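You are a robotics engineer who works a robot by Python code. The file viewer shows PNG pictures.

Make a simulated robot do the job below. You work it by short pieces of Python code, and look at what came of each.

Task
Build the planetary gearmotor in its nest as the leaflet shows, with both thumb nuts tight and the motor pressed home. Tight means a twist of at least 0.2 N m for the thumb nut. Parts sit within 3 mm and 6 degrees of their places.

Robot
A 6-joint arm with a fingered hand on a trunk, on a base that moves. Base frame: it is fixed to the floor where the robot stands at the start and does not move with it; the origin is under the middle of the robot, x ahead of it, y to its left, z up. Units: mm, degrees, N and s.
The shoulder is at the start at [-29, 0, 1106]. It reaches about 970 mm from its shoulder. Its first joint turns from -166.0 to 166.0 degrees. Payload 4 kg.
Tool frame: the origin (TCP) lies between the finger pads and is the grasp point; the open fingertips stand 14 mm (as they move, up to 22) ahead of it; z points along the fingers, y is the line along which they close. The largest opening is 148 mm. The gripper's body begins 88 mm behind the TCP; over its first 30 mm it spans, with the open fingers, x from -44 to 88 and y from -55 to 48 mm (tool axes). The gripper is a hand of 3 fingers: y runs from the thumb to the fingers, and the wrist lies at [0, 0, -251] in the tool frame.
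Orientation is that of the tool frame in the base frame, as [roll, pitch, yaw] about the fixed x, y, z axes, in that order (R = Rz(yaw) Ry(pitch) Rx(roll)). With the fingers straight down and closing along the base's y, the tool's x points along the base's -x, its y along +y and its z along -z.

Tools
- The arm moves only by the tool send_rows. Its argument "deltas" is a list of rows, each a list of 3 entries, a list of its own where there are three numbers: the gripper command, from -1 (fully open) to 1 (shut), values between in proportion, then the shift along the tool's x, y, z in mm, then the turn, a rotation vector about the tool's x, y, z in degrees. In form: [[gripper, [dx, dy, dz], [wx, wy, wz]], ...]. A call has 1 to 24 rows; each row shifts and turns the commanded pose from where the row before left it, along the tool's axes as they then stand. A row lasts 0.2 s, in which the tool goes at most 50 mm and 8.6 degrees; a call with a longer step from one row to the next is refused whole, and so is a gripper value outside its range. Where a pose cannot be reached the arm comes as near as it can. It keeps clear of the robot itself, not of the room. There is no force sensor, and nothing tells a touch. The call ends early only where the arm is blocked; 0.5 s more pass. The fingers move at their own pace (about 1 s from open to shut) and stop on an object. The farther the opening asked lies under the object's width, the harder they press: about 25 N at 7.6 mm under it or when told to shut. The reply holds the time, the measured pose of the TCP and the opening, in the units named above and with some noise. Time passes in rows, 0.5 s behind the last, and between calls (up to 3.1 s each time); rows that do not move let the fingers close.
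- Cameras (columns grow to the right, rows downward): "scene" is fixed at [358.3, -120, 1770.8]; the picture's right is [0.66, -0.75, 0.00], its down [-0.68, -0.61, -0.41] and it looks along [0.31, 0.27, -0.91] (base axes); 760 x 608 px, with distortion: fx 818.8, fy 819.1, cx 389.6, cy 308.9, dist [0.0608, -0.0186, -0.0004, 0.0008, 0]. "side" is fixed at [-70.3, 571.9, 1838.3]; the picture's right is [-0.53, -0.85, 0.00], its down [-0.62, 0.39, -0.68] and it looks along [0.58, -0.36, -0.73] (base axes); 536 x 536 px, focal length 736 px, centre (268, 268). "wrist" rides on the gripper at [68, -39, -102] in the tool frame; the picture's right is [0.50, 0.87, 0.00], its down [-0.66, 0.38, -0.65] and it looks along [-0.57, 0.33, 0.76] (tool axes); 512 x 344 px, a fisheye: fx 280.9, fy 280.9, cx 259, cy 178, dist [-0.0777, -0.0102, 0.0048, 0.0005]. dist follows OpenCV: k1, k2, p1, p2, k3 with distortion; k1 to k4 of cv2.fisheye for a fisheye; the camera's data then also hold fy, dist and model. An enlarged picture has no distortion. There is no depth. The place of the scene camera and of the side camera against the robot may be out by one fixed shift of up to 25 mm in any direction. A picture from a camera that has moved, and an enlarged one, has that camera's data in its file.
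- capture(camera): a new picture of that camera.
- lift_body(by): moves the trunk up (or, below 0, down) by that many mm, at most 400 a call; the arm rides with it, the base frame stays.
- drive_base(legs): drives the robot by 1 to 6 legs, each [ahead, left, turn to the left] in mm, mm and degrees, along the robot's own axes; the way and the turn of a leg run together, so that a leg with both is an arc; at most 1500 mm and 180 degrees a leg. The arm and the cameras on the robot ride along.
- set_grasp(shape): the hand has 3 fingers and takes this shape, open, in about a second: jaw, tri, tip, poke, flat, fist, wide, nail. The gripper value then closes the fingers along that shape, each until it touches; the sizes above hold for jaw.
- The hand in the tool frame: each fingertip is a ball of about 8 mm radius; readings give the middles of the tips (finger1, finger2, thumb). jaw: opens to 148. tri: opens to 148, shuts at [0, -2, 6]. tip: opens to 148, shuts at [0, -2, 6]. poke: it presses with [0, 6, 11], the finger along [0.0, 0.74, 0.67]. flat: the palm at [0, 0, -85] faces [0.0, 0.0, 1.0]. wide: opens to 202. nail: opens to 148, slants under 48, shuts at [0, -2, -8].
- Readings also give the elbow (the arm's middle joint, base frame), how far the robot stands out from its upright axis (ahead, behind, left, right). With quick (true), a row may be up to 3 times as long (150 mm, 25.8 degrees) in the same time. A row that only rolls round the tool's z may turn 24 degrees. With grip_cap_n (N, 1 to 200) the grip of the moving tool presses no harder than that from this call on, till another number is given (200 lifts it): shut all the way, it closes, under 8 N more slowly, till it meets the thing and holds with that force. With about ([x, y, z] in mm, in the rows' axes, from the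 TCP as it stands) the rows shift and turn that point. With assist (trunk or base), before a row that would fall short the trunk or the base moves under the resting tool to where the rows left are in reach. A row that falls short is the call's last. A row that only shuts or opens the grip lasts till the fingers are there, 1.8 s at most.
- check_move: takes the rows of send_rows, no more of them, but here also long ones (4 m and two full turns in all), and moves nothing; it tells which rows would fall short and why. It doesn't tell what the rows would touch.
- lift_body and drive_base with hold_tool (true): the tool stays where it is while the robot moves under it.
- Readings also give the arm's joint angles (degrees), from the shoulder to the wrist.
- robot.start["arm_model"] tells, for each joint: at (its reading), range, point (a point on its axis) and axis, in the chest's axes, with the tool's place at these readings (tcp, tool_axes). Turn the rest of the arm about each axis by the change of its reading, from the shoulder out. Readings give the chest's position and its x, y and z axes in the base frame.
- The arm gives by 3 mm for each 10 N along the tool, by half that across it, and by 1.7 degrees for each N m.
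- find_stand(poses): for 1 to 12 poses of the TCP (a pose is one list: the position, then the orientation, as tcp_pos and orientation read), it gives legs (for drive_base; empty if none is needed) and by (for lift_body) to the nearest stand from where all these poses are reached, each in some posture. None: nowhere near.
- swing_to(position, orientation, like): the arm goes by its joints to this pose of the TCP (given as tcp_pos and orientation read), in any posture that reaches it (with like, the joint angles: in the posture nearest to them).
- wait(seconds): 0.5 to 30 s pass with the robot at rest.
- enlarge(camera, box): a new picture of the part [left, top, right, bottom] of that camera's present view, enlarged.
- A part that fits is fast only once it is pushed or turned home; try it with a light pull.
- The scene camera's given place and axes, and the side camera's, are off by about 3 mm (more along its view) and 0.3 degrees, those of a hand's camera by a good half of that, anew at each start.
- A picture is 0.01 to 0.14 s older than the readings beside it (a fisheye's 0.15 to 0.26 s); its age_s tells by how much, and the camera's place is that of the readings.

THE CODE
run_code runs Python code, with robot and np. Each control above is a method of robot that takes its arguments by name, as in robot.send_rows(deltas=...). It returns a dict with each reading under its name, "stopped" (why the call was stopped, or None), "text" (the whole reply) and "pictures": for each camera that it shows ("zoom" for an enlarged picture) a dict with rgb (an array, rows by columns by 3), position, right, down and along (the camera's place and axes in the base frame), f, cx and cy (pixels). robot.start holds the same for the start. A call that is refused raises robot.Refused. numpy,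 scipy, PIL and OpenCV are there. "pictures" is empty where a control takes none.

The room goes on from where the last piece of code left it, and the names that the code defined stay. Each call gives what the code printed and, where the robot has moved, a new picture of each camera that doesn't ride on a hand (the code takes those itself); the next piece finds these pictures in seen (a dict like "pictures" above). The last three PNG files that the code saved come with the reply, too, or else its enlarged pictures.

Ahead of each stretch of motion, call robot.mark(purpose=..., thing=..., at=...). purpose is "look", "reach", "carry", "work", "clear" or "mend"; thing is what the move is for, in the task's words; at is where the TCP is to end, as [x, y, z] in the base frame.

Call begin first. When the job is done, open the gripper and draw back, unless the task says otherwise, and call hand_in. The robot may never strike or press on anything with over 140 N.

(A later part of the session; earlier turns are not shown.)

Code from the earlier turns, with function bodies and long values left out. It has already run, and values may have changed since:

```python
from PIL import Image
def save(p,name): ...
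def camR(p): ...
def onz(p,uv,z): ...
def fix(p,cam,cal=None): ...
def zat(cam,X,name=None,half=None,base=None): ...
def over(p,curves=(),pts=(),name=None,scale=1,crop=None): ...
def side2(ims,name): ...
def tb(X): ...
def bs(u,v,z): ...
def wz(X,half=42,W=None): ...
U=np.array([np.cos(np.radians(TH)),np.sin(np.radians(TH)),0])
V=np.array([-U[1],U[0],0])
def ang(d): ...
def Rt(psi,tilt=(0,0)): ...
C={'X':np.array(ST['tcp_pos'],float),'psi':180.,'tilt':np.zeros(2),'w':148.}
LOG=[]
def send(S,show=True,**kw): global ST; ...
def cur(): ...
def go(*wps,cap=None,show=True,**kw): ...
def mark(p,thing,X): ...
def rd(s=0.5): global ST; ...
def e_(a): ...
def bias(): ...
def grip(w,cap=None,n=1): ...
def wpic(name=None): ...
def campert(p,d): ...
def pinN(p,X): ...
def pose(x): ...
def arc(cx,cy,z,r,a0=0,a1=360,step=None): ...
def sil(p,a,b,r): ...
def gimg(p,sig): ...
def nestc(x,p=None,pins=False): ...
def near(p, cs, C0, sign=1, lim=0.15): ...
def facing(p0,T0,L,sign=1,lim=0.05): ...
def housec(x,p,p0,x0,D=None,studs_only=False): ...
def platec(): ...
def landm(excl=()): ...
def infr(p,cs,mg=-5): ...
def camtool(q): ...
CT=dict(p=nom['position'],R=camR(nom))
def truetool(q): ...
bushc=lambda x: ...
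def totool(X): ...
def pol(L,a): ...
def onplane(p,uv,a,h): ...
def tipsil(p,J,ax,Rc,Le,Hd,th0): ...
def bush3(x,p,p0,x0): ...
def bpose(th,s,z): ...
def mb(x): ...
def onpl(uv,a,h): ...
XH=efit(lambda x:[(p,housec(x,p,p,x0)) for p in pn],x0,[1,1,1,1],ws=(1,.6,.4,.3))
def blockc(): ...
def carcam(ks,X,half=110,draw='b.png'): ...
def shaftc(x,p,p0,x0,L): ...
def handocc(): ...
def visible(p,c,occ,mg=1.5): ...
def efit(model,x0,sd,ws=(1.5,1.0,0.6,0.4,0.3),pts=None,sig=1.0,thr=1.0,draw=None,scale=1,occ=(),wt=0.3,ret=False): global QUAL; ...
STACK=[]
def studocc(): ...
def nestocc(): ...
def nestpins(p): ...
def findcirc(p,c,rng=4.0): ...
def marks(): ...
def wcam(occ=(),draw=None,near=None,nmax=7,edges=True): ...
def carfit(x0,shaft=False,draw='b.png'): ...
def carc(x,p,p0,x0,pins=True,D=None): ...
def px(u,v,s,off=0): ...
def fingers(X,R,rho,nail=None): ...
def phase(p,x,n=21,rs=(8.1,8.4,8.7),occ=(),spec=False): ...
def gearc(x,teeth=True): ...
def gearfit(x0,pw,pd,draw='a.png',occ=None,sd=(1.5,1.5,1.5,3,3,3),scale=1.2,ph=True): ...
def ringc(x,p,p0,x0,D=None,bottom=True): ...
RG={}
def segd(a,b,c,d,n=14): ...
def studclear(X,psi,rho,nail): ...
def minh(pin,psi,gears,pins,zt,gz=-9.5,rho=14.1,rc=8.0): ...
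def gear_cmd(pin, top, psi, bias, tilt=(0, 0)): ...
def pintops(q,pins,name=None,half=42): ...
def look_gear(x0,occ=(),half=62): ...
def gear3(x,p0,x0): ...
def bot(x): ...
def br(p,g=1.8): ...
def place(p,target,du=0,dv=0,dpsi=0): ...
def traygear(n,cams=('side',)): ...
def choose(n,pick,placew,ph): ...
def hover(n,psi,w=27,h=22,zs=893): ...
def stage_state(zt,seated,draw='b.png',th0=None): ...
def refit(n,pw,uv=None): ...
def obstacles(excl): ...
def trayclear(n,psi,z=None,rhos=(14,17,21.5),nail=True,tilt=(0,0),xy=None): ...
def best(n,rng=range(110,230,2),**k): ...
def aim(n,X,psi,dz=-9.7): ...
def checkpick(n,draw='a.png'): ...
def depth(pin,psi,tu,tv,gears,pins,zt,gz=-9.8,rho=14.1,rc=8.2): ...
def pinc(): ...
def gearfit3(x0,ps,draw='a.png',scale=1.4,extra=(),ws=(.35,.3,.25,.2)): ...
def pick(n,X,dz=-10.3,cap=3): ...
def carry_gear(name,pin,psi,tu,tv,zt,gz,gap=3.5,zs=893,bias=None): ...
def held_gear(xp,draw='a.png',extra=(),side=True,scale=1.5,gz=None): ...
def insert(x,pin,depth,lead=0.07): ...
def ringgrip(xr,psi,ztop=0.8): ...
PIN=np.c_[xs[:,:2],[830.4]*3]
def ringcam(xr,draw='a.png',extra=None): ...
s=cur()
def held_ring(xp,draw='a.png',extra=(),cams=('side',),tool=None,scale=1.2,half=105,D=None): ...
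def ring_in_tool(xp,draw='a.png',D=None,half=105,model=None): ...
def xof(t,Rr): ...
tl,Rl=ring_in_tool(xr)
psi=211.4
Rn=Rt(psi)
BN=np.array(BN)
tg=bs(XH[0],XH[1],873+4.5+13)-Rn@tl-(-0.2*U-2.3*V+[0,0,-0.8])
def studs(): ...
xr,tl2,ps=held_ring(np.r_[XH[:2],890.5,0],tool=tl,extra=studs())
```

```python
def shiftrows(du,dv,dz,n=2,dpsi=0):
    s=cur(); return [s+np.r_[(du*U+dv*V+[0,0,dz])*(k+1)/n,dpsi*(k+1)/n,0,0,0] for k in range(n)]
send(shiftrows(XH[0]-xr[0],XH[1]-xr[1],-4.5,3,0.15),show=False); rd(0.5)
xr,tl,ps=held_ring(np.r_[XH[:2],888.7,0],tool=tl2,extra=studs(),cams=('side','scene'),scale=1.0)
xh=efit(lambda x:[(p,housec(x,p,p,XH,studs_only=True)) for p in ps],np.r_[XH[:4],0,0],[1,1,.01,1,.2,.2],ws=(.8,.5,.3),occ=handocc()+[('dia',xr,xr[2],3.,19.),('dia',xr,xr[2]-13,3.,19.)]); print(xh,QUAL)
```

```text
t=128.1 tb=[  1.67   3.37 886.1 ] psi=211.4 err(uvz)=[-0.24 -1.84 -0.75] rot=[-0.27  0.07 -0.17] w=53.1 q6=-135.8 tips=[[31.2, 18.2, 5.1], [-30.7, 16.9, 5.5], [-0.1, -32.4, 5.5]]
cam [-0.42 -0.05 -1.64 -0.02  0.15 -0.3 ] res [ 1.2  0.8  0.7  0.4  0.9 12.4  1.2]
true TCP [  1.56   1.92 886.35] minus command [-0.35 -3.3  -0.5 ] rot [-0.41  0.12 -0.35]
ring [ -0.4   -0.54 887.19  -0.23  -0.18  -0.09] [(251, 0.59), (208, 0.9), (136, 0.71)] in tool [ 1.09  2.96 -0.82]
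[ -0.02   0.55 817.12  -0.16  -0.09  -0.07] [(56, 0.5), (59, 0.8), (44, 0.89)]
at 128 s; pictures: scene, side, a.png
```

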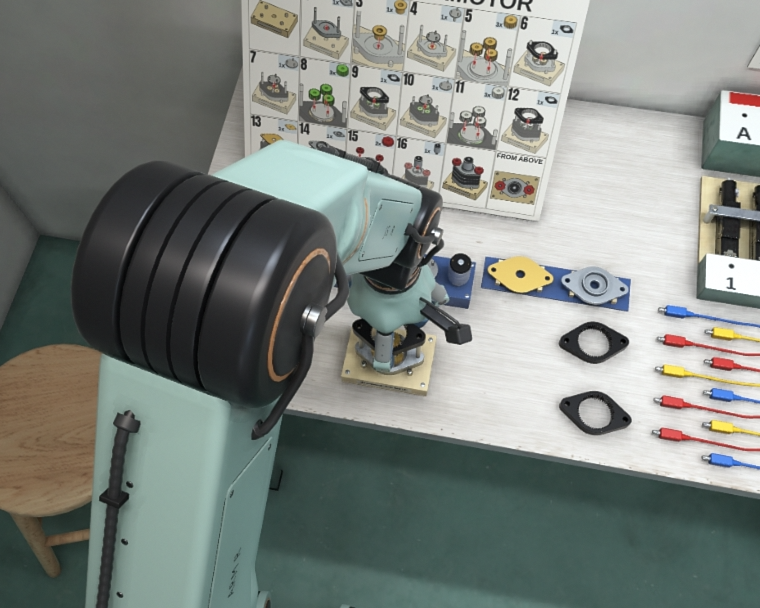

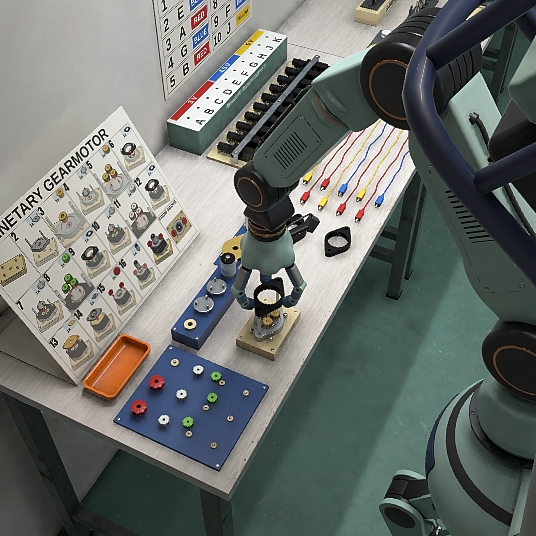

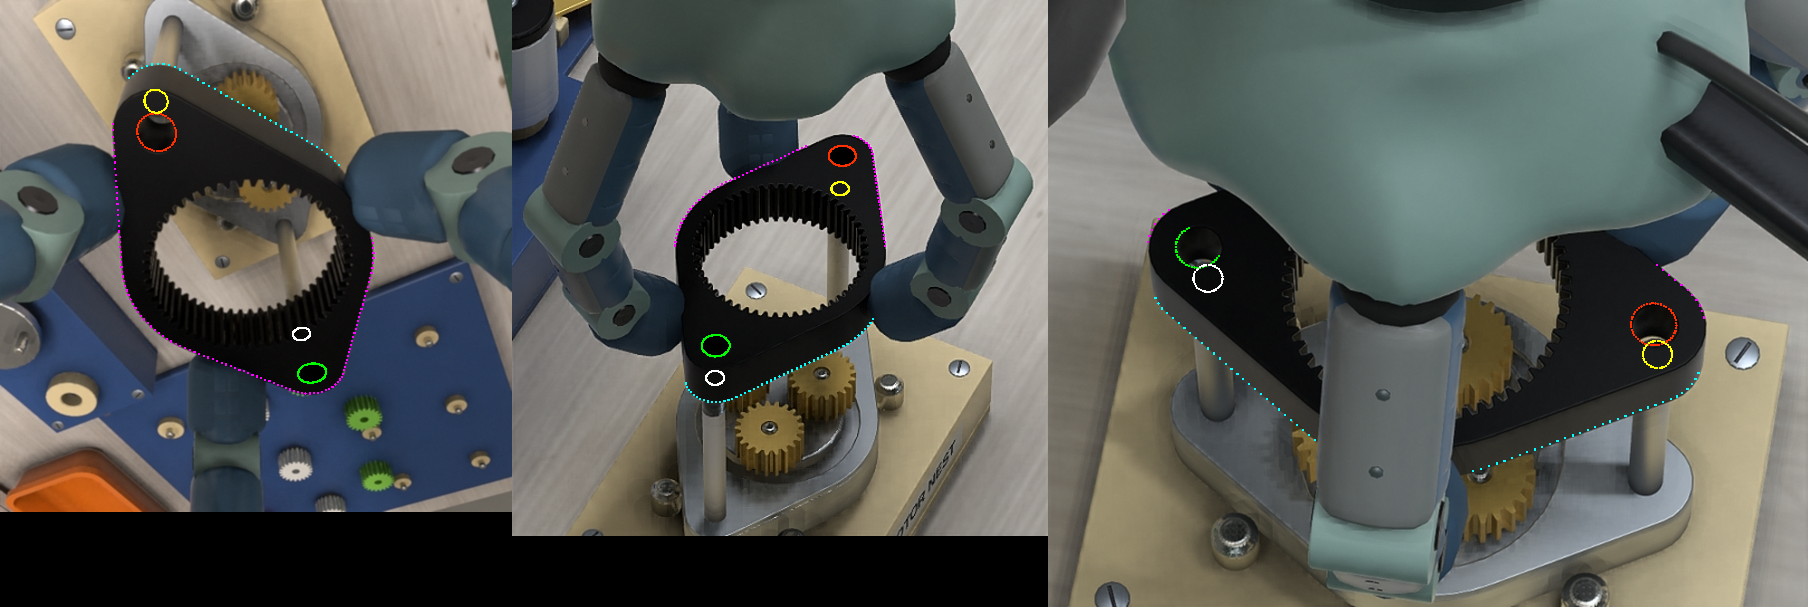

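```python
XH=np.array([0.0,0.55,817.12,-0.15])
r1=shiftrows(0.35,1.2,0,1); s=r1[0]
send(r1+[s]+[s-np.r_[0,0,d,0,0,0,0] for d in(1.2,2.6,4.4,7)],show=False); rd(0.5)
xr,tl,ps=held_ring(np.r_[XH[:2],880.5,0],tool=tl,extra=studs(),cams=('side','scene'),scale=1.0)
```

```text
t=130.0 tb=[  3.2    5.13 879.5 ] psi=211.4 err(uvz)=[ 0.94 -1.28 -0.35] rot=[-0.27  0.07 -0.17] w=52.9 q6=-136.1 tips=[[31.2, 18.2, 5.1], [-30.1, 18.2, 4.5], [0.0, -30.6, 5.3]]
cam [ 0.59 -0.16 -0.88 -0.04  0.19 -0.2 ] res [ 0.7  0.7  1.1  0.5  0.6 24.   1.3]
true TCP [  2.83   3.74 879.56] minus command [ 0.57 -2.68 -0.29] rot [-0.36  0.14 -0.38]
ring [  0.76   1.27 880.46  -0.23  -0.52   0.11] [(248, 0.65), (200, 0.89), (135, 0.86)] in tool [ 1.05  3.05 -0.88]
at 130 s; pictures: scene, side, a.png
```

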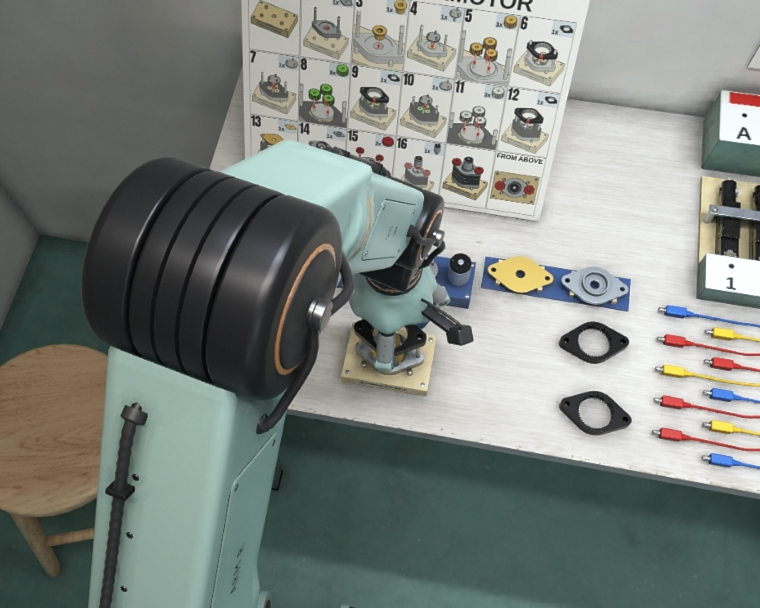

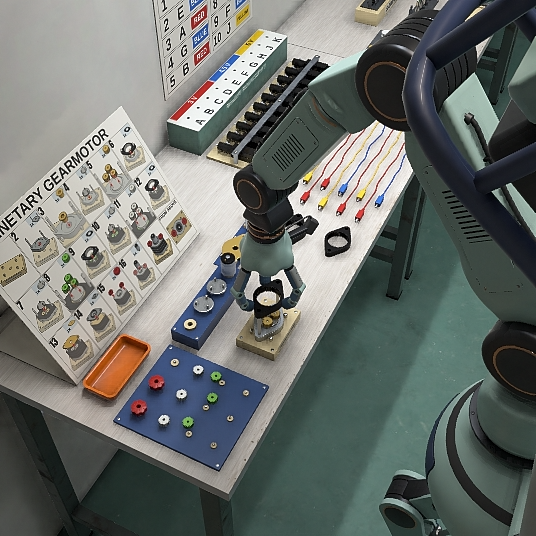

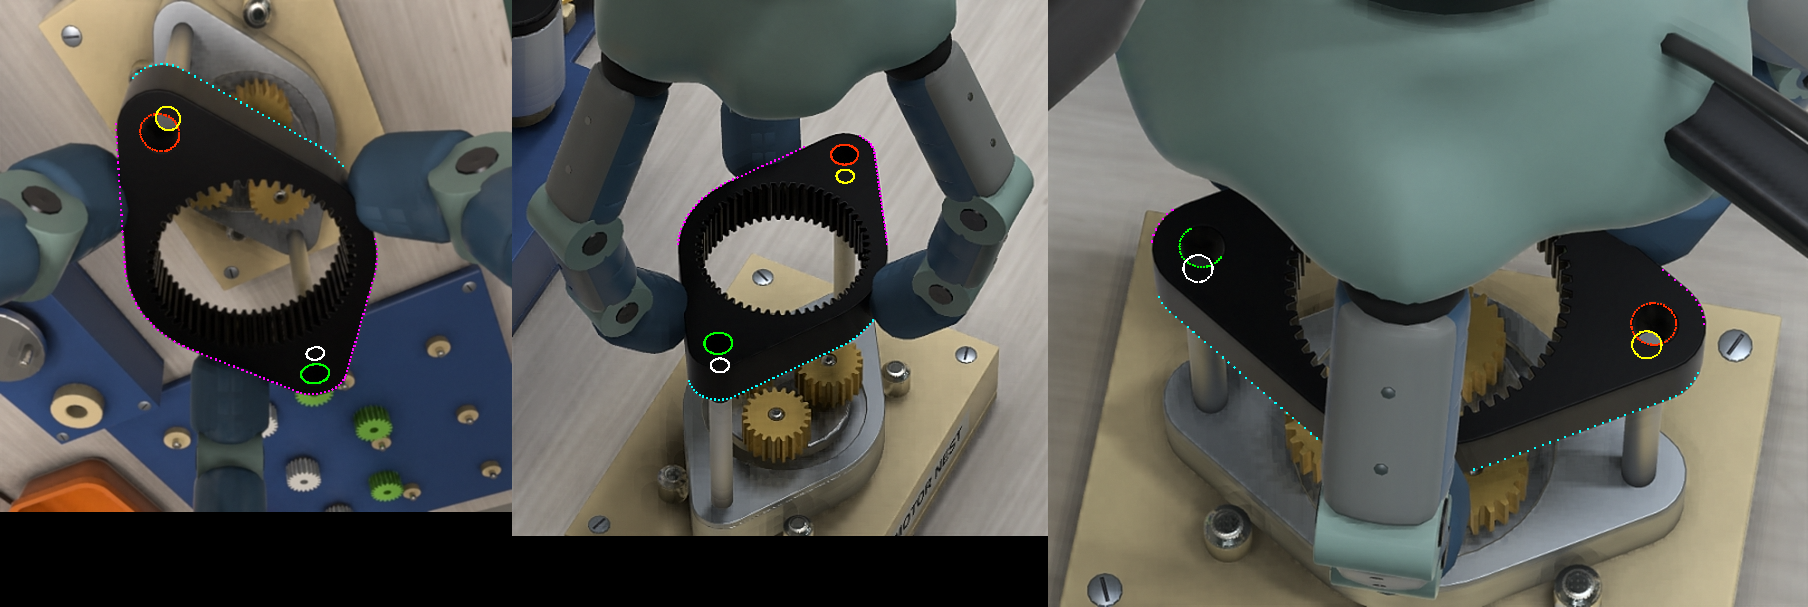

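```python
go({'X':C['X']-0.5*U-0.5*V+[0,0,-6],'v':6,'r':2},{'dz':-29.3,'v':8},show=False); rd(0.5)
xr,tl,ps=held_ring(np.r_[XH[:2],845.2,0],tool=tl,cams=('side','scene'),scale=1.0)
W=wpic(); pw=fix(wz(bs(0,0,832),48,W),'wrist'); over(pw,[],name='b.png',scale=1.5);
```

```text
t=132.2 tb=[  0.2    4.03 844.4 ] psi=211.4 err(uvz)=[-1.56 -1.89 -0.15] rot=[-0.27  0.07 -0.17] w=52.7 q6=-136.3 tips=[[31.2, 18.2, 5.1], [-30.1, 18.2, 4.5], [0.4, -31.2, 6.0]]
cam [-0.67 -1.08 -2.14  0.03  0.11 -0.09] res [ 0.7  0.8  1.4  0.2  0.3  0.8 16.3]
true TCP [  1.59   3.82 843.55] minus command [-0.17 -2.1  -1.  ] rot [-0.31  0.07 -0.34]
ring [ -0.33   1.19 844.67  -0.32  -0.56  -0.29] [(192, 0.7), (152, 0.88), (86, 0.71)] in tool [ 1.26  3.01 -1.1 ]
at 132 s; pictures: scene, side, a.png, b.png
```

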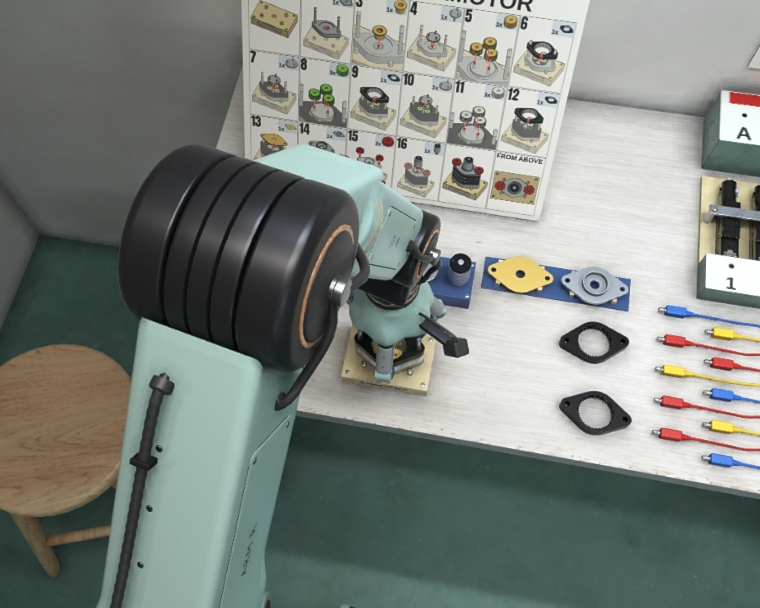

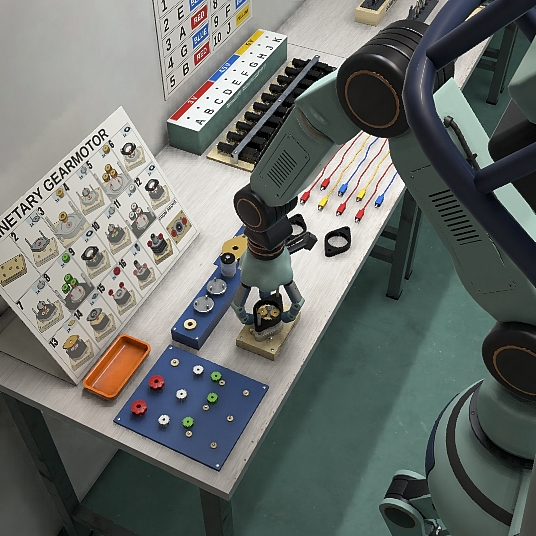

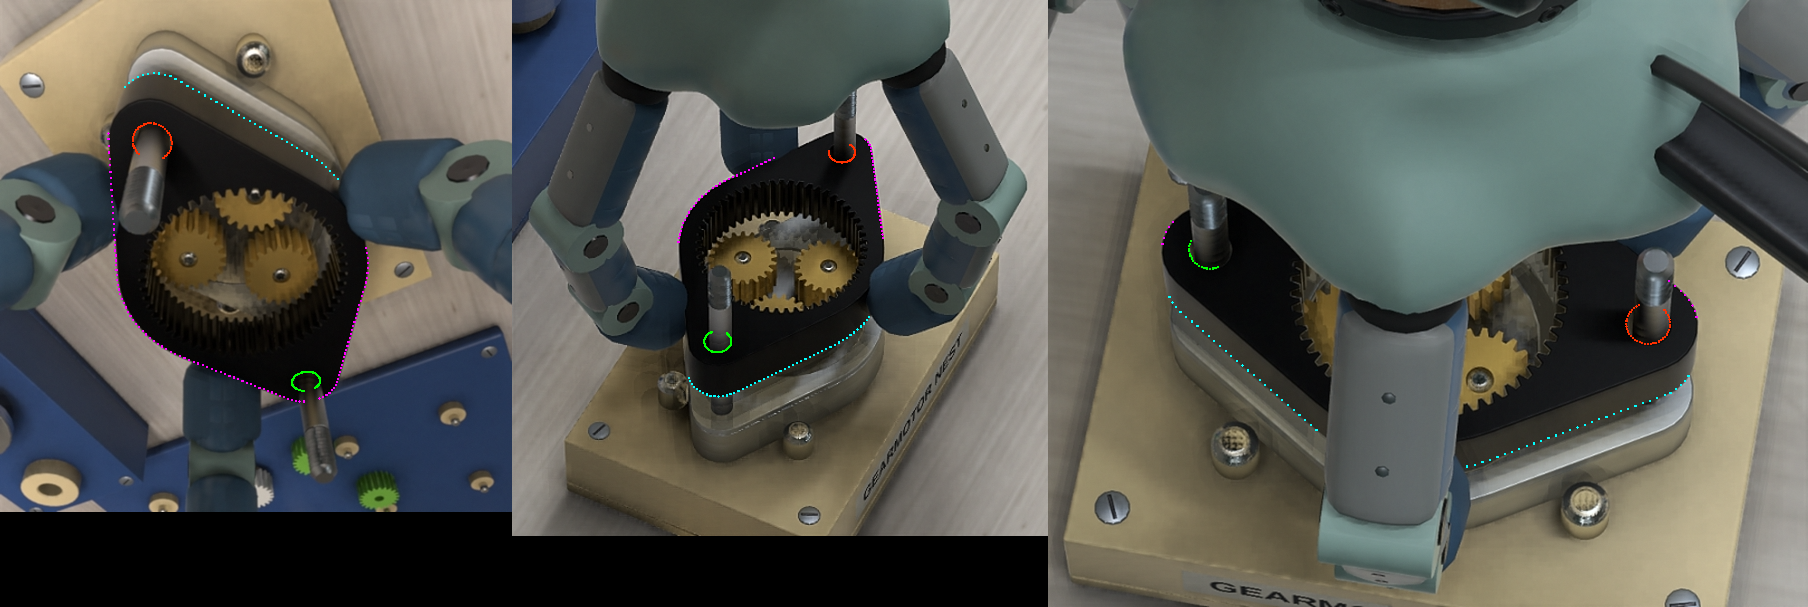

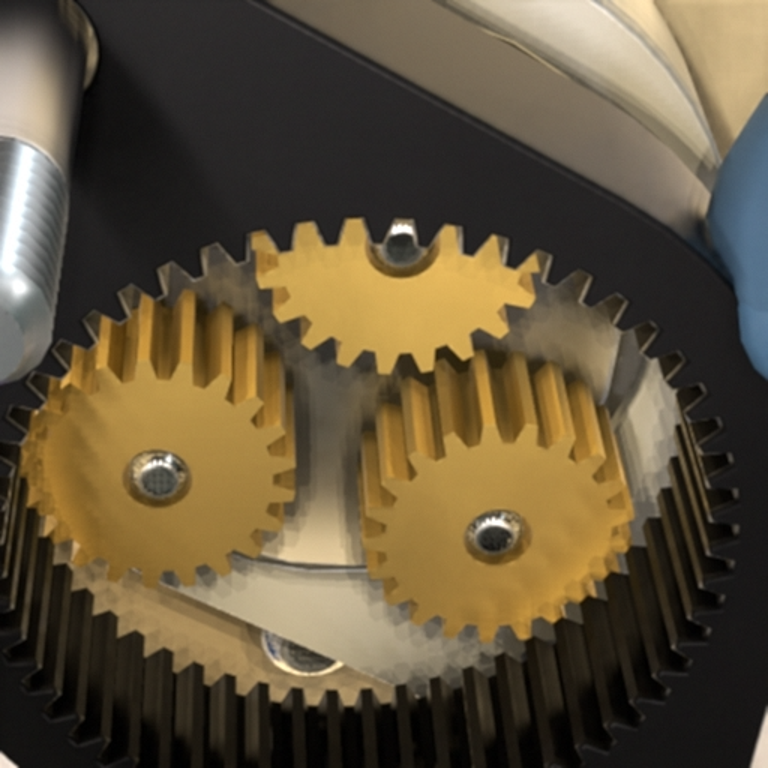

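```python
r1=shiftrows(0.2,-0.5,-0.3,1); s=r1[0]
send(r1+[s-np.r_[0,0,d,0,0,0,0] for d in(1,2,3.3,4.8)],show=False); rd(0.5)
xr,tl,ps=held_ring(np.r_[XH[:2],841.5,0],tool=tl,cams=('side','scene'),scale=1.0)
W=wpic(); pw=fix(wz(bs(0,0,832),48,W),'wrist'); over(pw,[],name='b.png',scale=1.5);
```

```text
t=134.0 tb=[  1.33   4.17 839.1 ] psi=211.4 err(uvz)=[-0.63 -1.25 -0.35] rot=[-0.27  0.07 -0.17] w=52.7 q6=-136.5 tips=[[31.2, 18.2, 5.1], [-30.1, 18.2, 4.5], [0.4, -31.2, 6.0]]
cam [-0.67 -1.38  0.05  0.04  0.18 -0.18] res [0.7 0.9 1.1 0.6 0.7 0.3 1.1]
true TCP [  2.04   2.49 838.44] minus command [ 0.08 -2.93 -1.01] rot [-0.31  0.15 -0.32]
ring [  0.11  -0.1  839.5   -0.2   -0.25  -0.24] [(198, 0.66), (159, 0.86), (103, 0.87)] in tool [ 1.22  3.   -1.04]
at 134 s; pictures: scene, side, a.png, b.png
```

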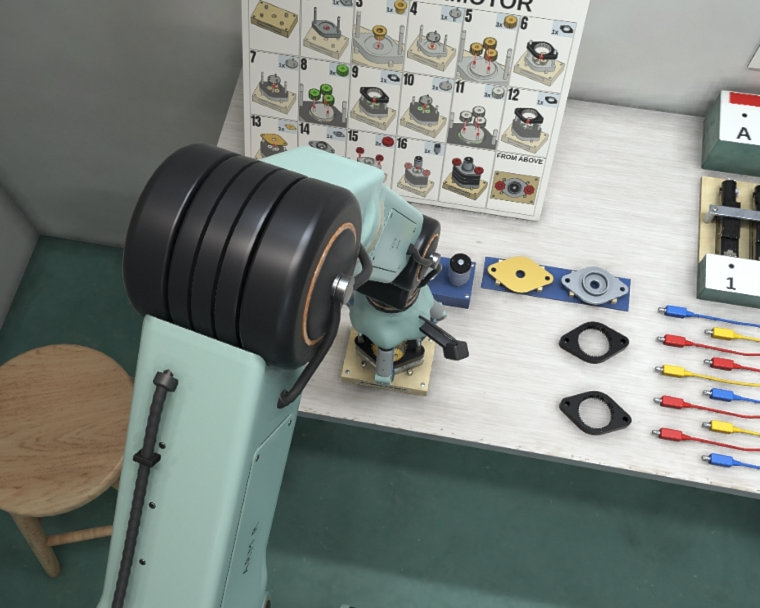

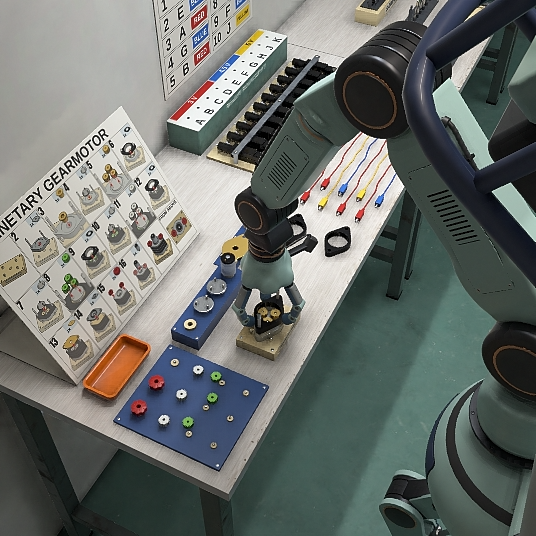

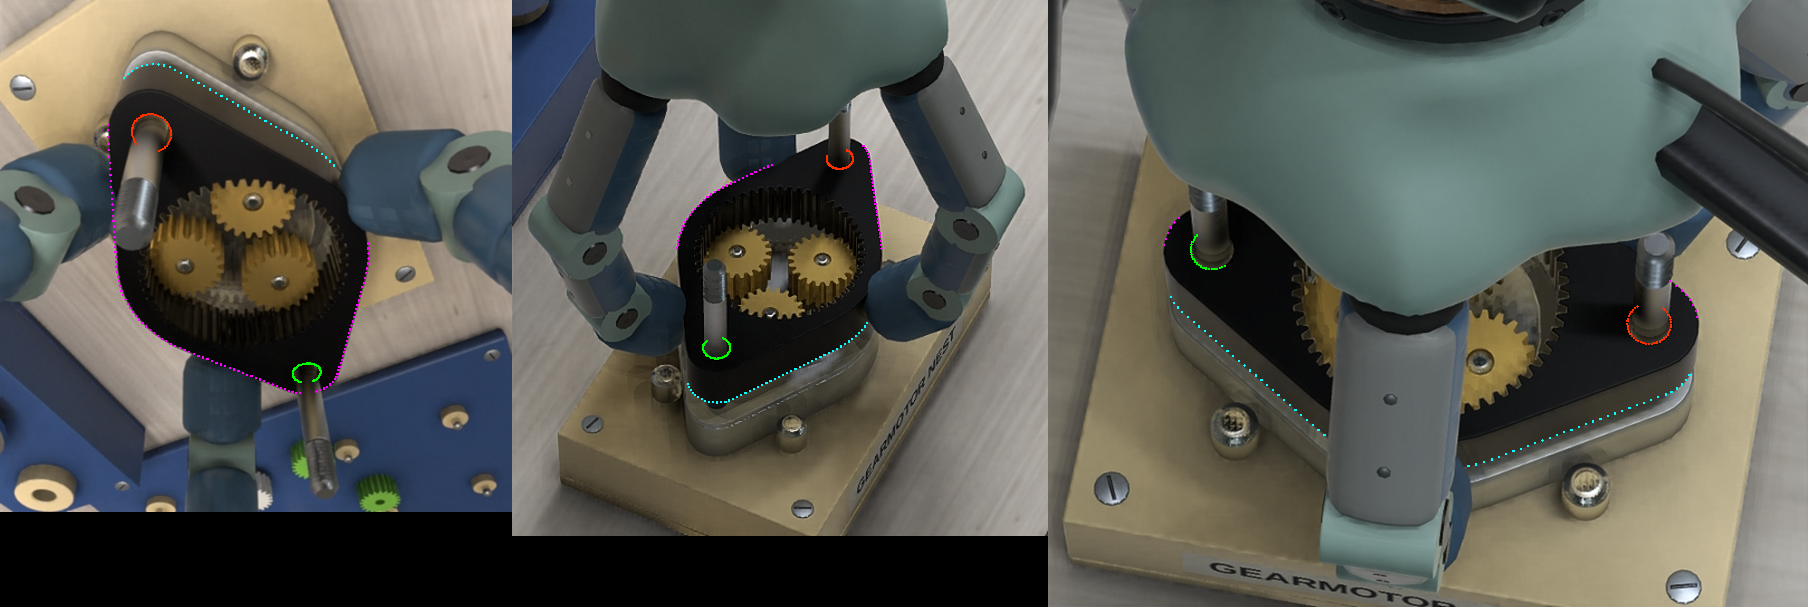

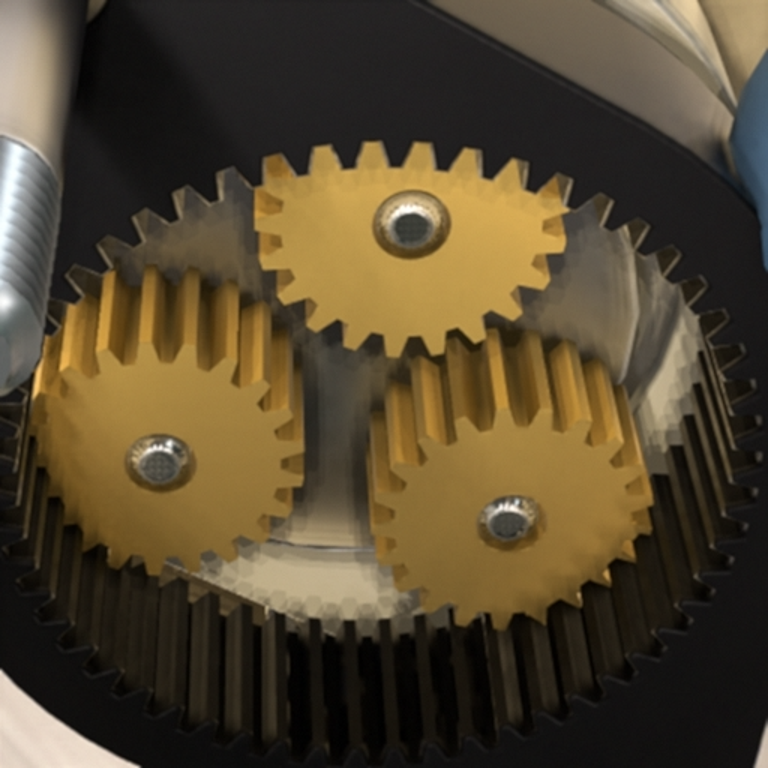

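```python
go({'X':C['X']+0.3*V+[0,0,-7],'v':4,'r':1},{'dz':-2.7,'v':2},show=False); rd(0.5)
xr,tl,ps=held_ring(np.r_[XH[:2],830.2,0],tool=tl,cams=('side','scene'),scale=1.0)
```

```text
t=135.8 tb=[  3.13   4.24 830.7 ] psi=211.4 err(uvz)=[ 1.17 -1.48  0.95] rot=[-0.27  0.07 -0.17] w=52.8 q6=-136.8 tips=[[31.2, 19.9, 5.1], [-30.1, 18.2, 4.5], [0.4, -31.2, 6.0]]
cam [-0.24 -1.48 -1.54 -0.07  0.03 -0.21] res [0.3 0.9 0.3 0.6]
true TCP [  2.64   3.36 828.9 ] minus command [ 0.68 -2.35 -0.84] rot [-0.27  0.01 -0.35]
ring [  0.64   0.73 830.25  -0.41  -0.45  -0.36] [(191, 0.72), (149, 0.84), (93, 0.87)] in tool [ 1.22  3.08 -1.33]
at 136 s; pictures: scene, side, a.png
```

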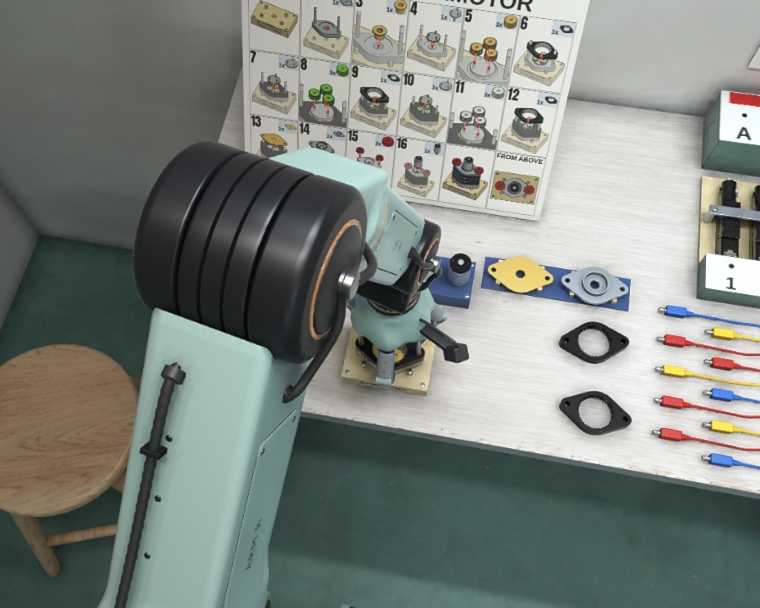

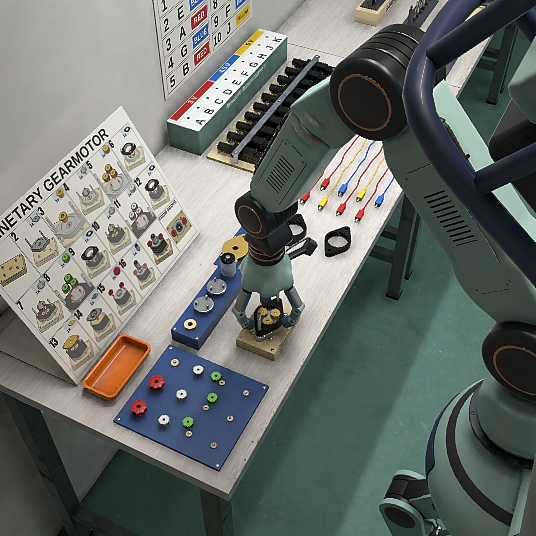

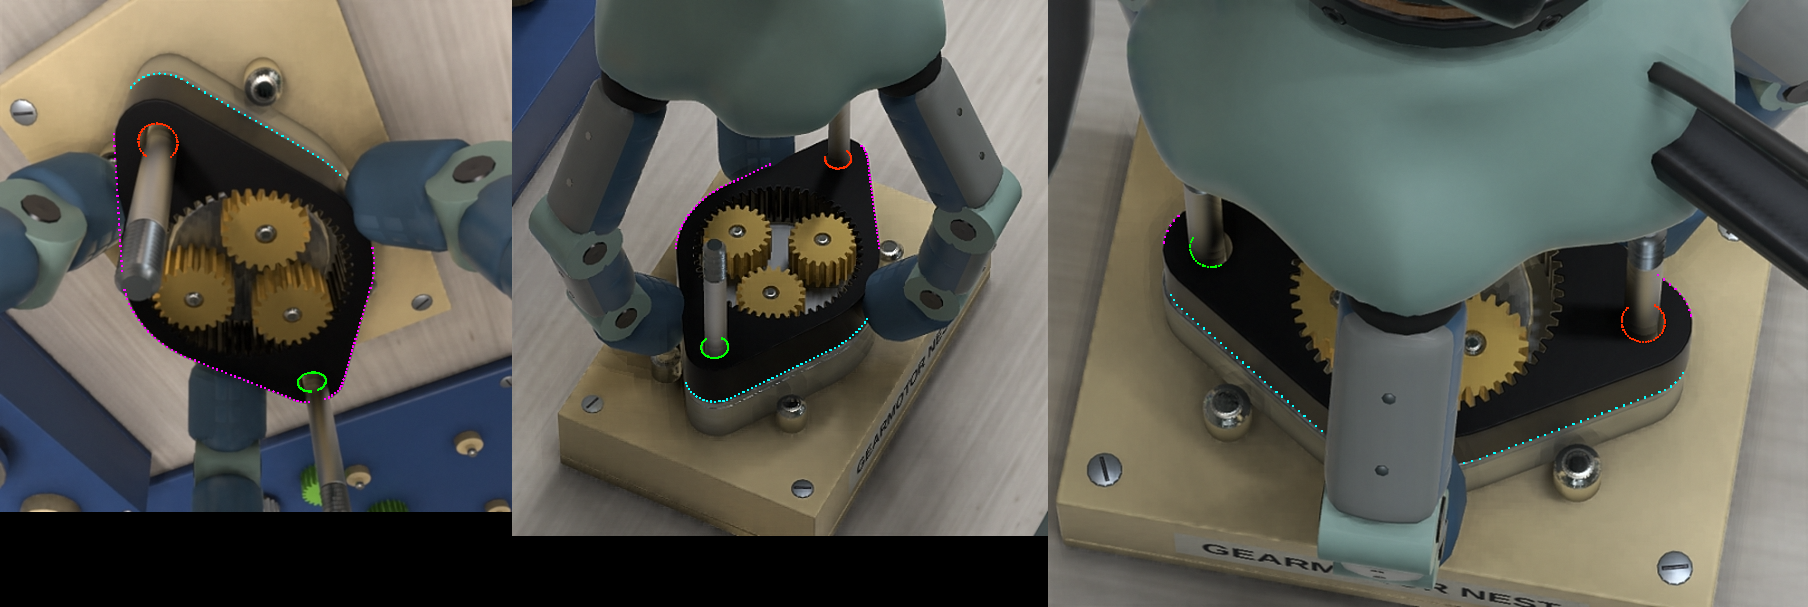

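```python
def gears_in(p,P3,zt,occ):
    xs=[]
    for q in P3:
        q=np.r_[q[:2],zt]; c=pose(q)(arc(0,0,0,2.3)); sh,_,_=findcirc(p,c,1.8); x0=np.r_[tb(onz(p,pinN(p,c).mean(0)+sh,zt+.05)),0]; x0[3]=phase(p,x0,occ=occ)[0]
        xx=efit(lambda x:[(p,gearc(x))],x0,[1,1,.01,2],ws=(.6,.4,.3),occ=occ); xs.append(xx); print(xx,QUAL)
    xs=np.array(xs); m=xs[:,:2].mean(0); th=np.degrees(np.arctan2(*(xs[:,:2]-m)[:,[1,0]].T)); t0=np.mean((th-[0,120,240]-th[0]+180)%360-180)+th[0]
    print('centre',m,'theta',t0,'mesh phase',(-(33/21)*(t0-XH[3])+XH[3])%(360/21)); return xs,t0
W,dW,qb=wcam(); pw=campert(fix(wz(bs(0,0,830),52,W),'wrist'),dW)
xs,t0=gears_in(pw,PIN,830.4,studocc()+handocc())
over(pw,[],name='a.png',scale=2);
z=robot.enlarge(camera='side',box=[0,170,200,370])['pictures']['zoom']; save(z,'b.png')
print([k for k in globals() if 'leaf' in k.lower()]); import os; print(os.listdir('.'))
```

```text
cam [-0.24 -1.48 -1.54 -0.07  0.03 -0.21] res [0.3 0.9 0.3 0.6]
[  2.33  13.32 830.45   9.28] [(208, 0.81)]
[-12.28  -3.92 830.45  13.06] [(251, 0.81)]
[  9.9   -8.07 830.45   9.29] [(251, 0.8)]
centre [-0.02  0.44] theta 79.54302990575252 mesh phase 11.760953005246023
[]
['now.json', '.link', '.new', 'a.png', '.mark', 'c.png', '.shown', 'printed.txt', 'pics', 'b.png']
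at 136 s; pictures: a.png, b.png
```

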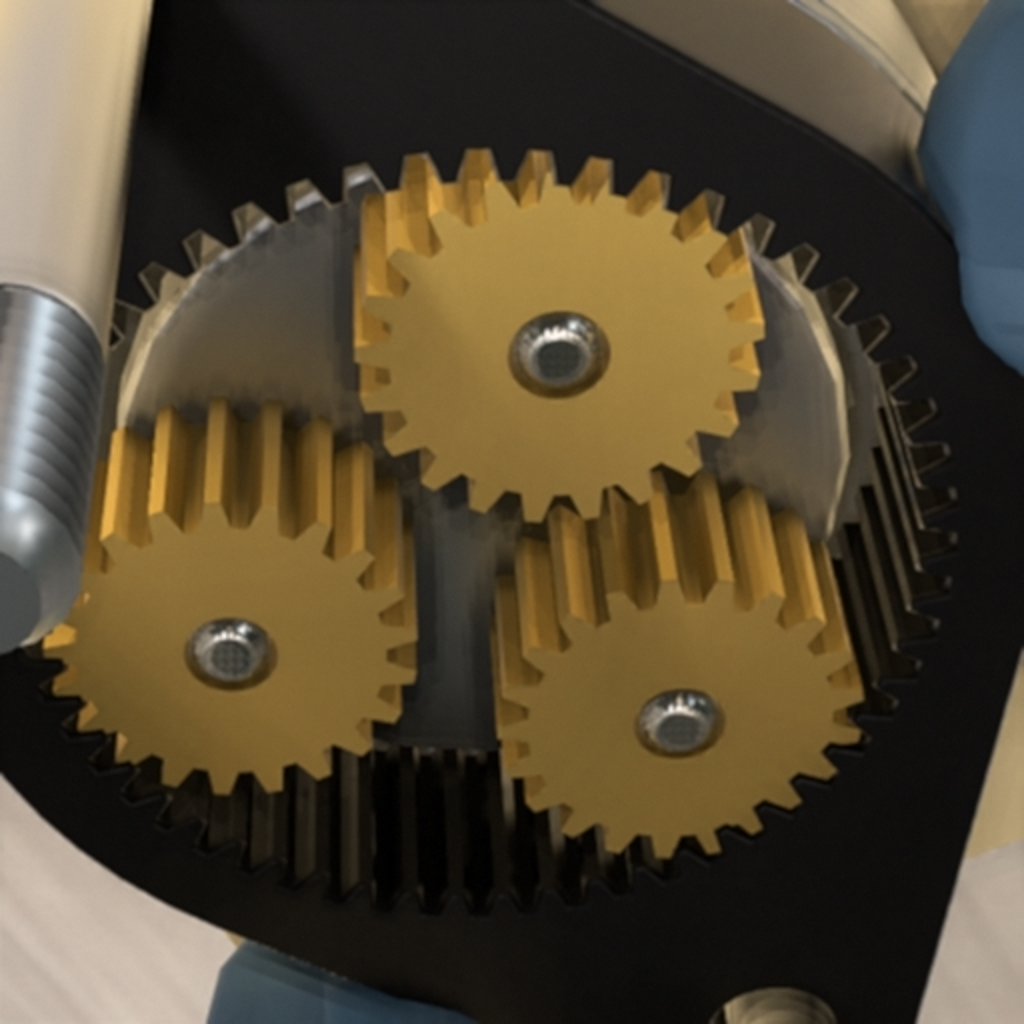

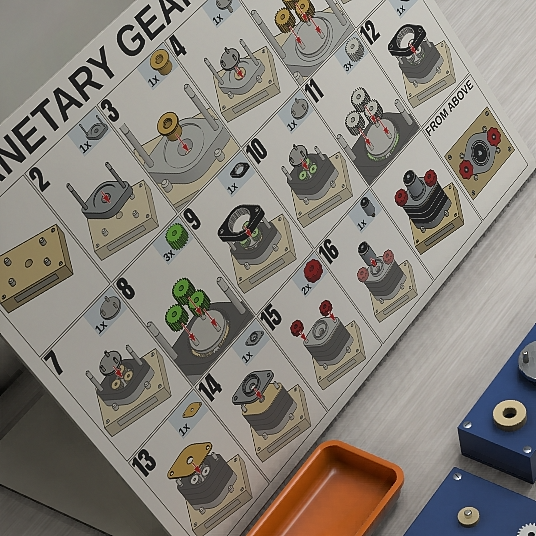

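```python
ims=[]
for box in([345,0,471,100],[255,45,381,145],[395,70,521,170]):
    ims.append(Image.fromarray(robot.enlarge(camera='scene',box=box)['pictures']['zoom']['rgb']))
side2(ims[:2],'a.png'); ims[2].save('b.png')
```

```text
at 136 s; pictures: a.png, b.png
```

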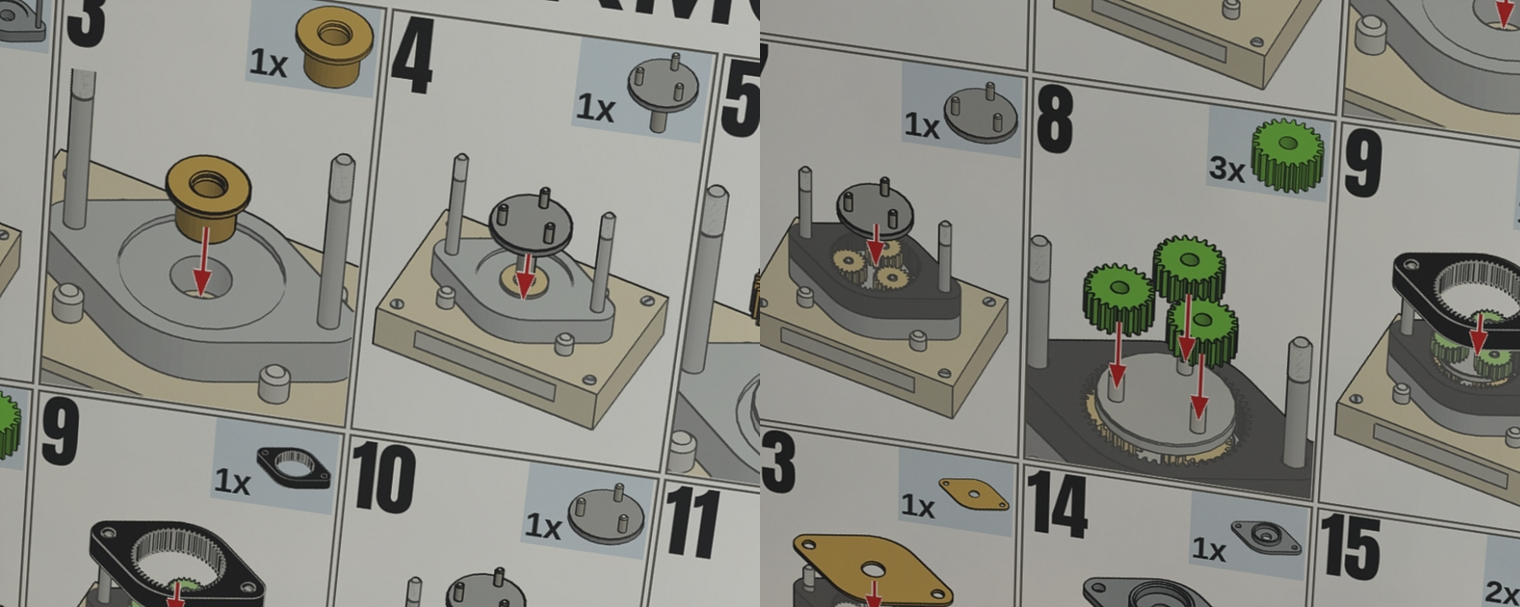

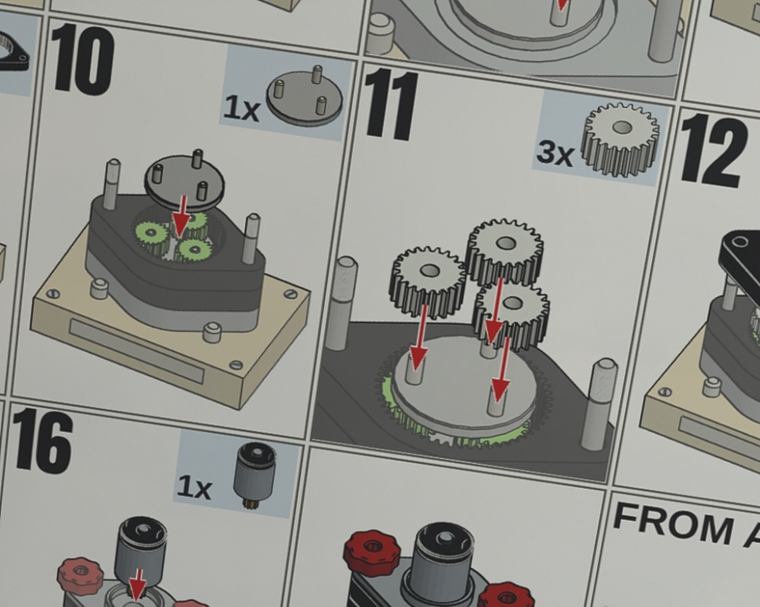

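```python
PIN=np.c_[xs[:,:2],[830.4]*3]; XR1=xr.copy()
STACK[:]=[('dia',XH,830.2,6.,19.)]
Xc=C['X']-2.7*U-3.6*V; Xc[2]=846.5
mark('clear','ring gear',Xc)
s=cur(); s[6]=64; send([s],show=False)
go({'X':Xc+[0,0,2],'v':10,'w':60,'r':2},show=False)
mark('reach','yellow planet gears',Xc-[0,0,4])
go({'w':8,'psi':207,'X':Xc},show=False); rd(0.5)
W,dW,qb=wcam(); X,R=truetool(qb)
pw=campert(fix(wz(bs(0,0,832),70,W),'wrist'),dW); pd=fix(zat('side',bs(0,0,835),half=30),'side')
side2([over(p,pinc()[:3],scale=1.2) for p in(pw,pd)],'a.png')
```

```text
t=139.9 tb=[ -1.01   1.84 846.4 ] psi=207.2 err(uvz)=[-0.27 -0.27 -0.1 ] rot=[-0.18  0.13  0.18] w=9.3 q6=-132.1 tips=[[6.5, 3.1, 3.2], [-6.3, 2.4, 2.4], [-0.9, -7.9, 3.1]]
cam [ 1.   -0.57 -0.45 -0.01  0.23 -0.06] res [ 0.6  0.7  0.5  0.5  0.7  0.9 25.5]
true TCP [ -0.68  -0.22 845.92] minus command [ 0.06 -2.33 -0.58] rot [-0.4   0.14  0.18]
at 140 s; pictures: scene, side, a.png
```

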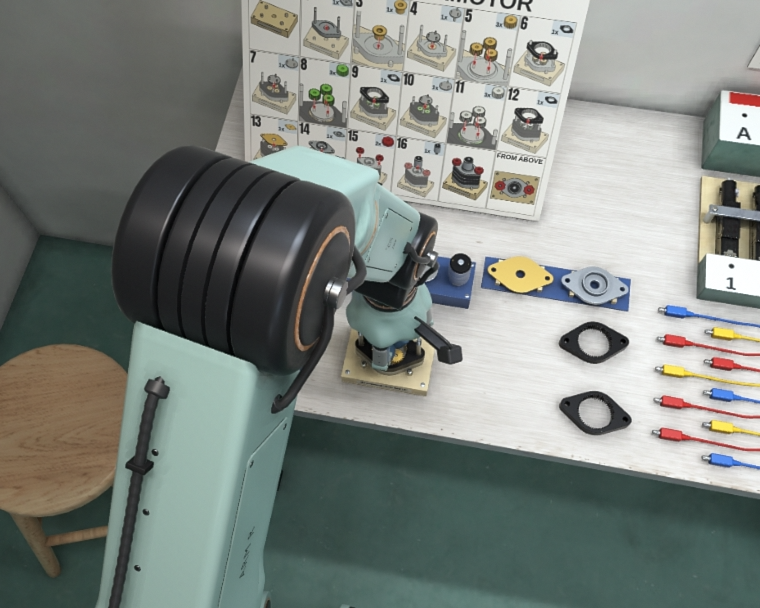

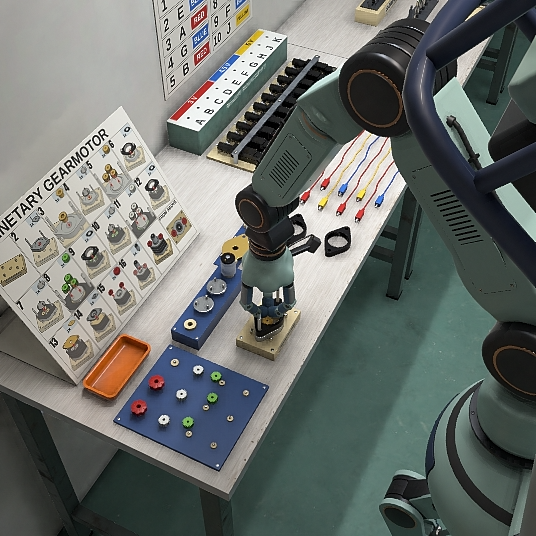

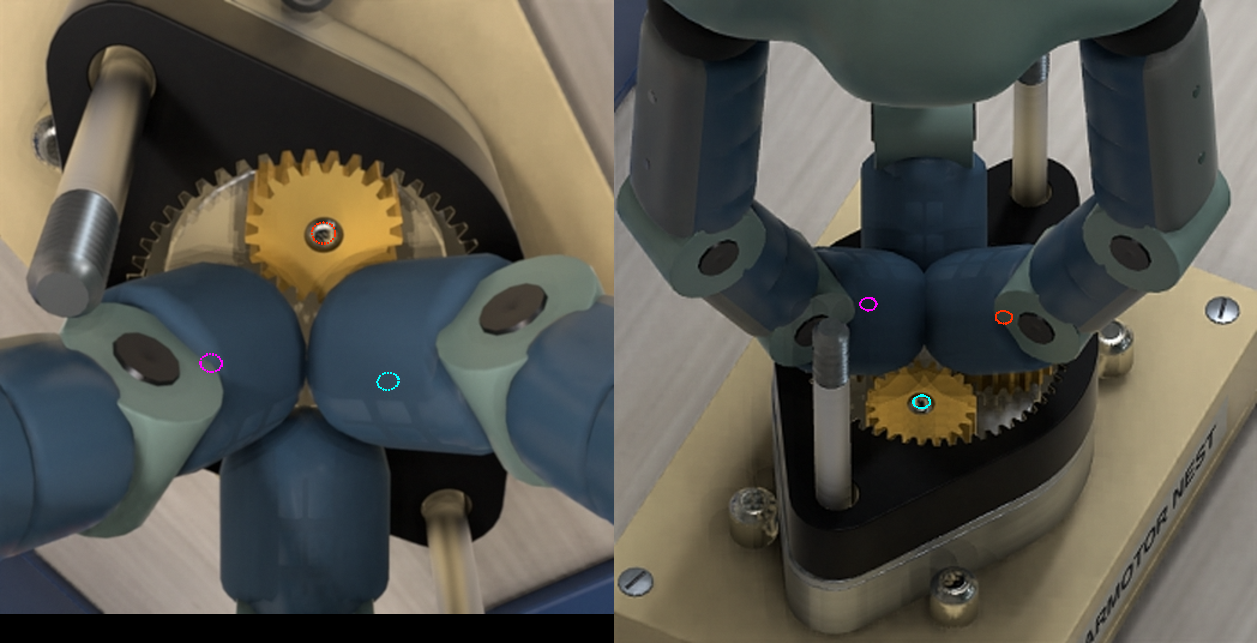

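```python
seen_=set()
for c,r in LOG:
    k=(r.get('shape'),round(r['width']))
    if r.get('shape')!='nail' and r['width']<45 and k not in seen_:
        seen_.add(k); print(r['time'],k,c['w'],r['fingertips'])
```

```text
21.1 ('jaw', 39) 38.0 [[23.0, 13.0, 5.7], [-22.9, 13.8, 5.5], [0.5, -27.2, 6.3]]
23.9 ('jaw', 20) 0.0 [[11.0, 5.2, 3.3], [-12.3, 7.5, 2.5], [-0.3, -13.1, 4.4]]
24.8 ('jaw', 33) 32.0 [[21.4, 12.0, 6.6], [-22.2, 12.4, 5.7], [-0.1, -24.0, 5.9]]
25.7 ('jaw', 32) 32.0 [[21.4, 12.0, 6.6], [-20.8, 11.8, 5.7], [-0.1, -24.0, 5.9]]
27.0 ('jaw', 17) 0.0 [[13.0, 7.0, 5.2], [-10.5, 6.3, 4.6], [0.2, -13.9, 5.4]]
30.3 ('jaw', 16) 0.0 [[12.5, 7.1, 4.3], [-10.5, 6.3, 4.6], [-0.6, -12.7, 4.7]]
33.2 ('jaw', 29) 30.0 [[18.7, 10.6, 6.4], [-19.9, 10.9, 6.1], [-0.4, -21.3, 4.6]]
34.7 ('jaw', 5) 0.0 [[9.5, 5.3, 4.8], [-7.5, 4.7, 5.9], [0.6, -10.2, 5.8]]
36.4 ('jaw', 0) 0.0 [[7.1, 3.2, 5.8], [-6.0, 3.4, 6.6], [0.6, -3.8, 5.3]]
46.6 ('tip', 31) 0.0 [[21.4, 13.1, 5.8], [-20.4, 12.4, 6.6], [0.1, -23.8, 6.8]]
50.4 ('tip', 32) 0.0 [[22.3, 12.5, 6.5], [-19.1, 12.4, 4.7], [0.1, -23.2, 5.9]]
139.4 ('tip', 11) 8.0 [[11.8, 7.3, 6.0], [-12.2, 7.0, 6.2], [0.3, -12.7, 5.5]]
at 140 s; pictures: none, as the robot has not moved
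```

```python
mark('work','yellow planet gears',C['X']-[0,0,4.5])
s=cur(); rows=[]
for dz,dp in((0,-.5),(-1.5,-1),(-3.2,-1),(-4.5,-1),(-4.5,2.5),(-4.5,6),(-4.5,9.5)):
    t=s.copy(); t[6]=14; t[2]+=dz; t[3]+=dp; t[:3]+=0.3*U; rows.append(t)
send(rows,show=False); rd(0.5)
W,dW,qb=wcam(); X,R=truetool(qb)
pw=campert(fix(wz(bs(0,0,832),70,W),'wrist'),dW); pd=fix(zat('side',bs(0,0,835),half=30),'side')
P90=[pose([0,0.45,830.4])(arc(*(13.2*e_(a))[:2],0,1.35)) for a in(90,210,330)]
side2([over(p,pinc()[:3]+P90,scale=1.2) for p in(pw,pd)],'a.png')
```

```text
t=142.3 tb=[  0.08   0.95 842.6 ] psi=216.4 err(uvz)=[ 0.52 -1.17  0.6 ] rot=[-0.2   0.1  -0.12] w=15.0 q6=-141.4 tips=[[13.8, 8.4, 5.9], [-12.5, 7.0, 6.5], [0.0, -15.2, 5.6]]
cam [-0.53 -0.19 -2.47  0.15 -0.07 -0.1 ] res [ 0.4  1.5  0.4  2.2  0.8 17.5  0.1]
true TCP [  0.68  -0.2  840.93] minus command [ 1.12 -2.32 -1.07] rot [-0.05  0.28 -0.16]
at 142 s; pictures: scene, side, a.png
```

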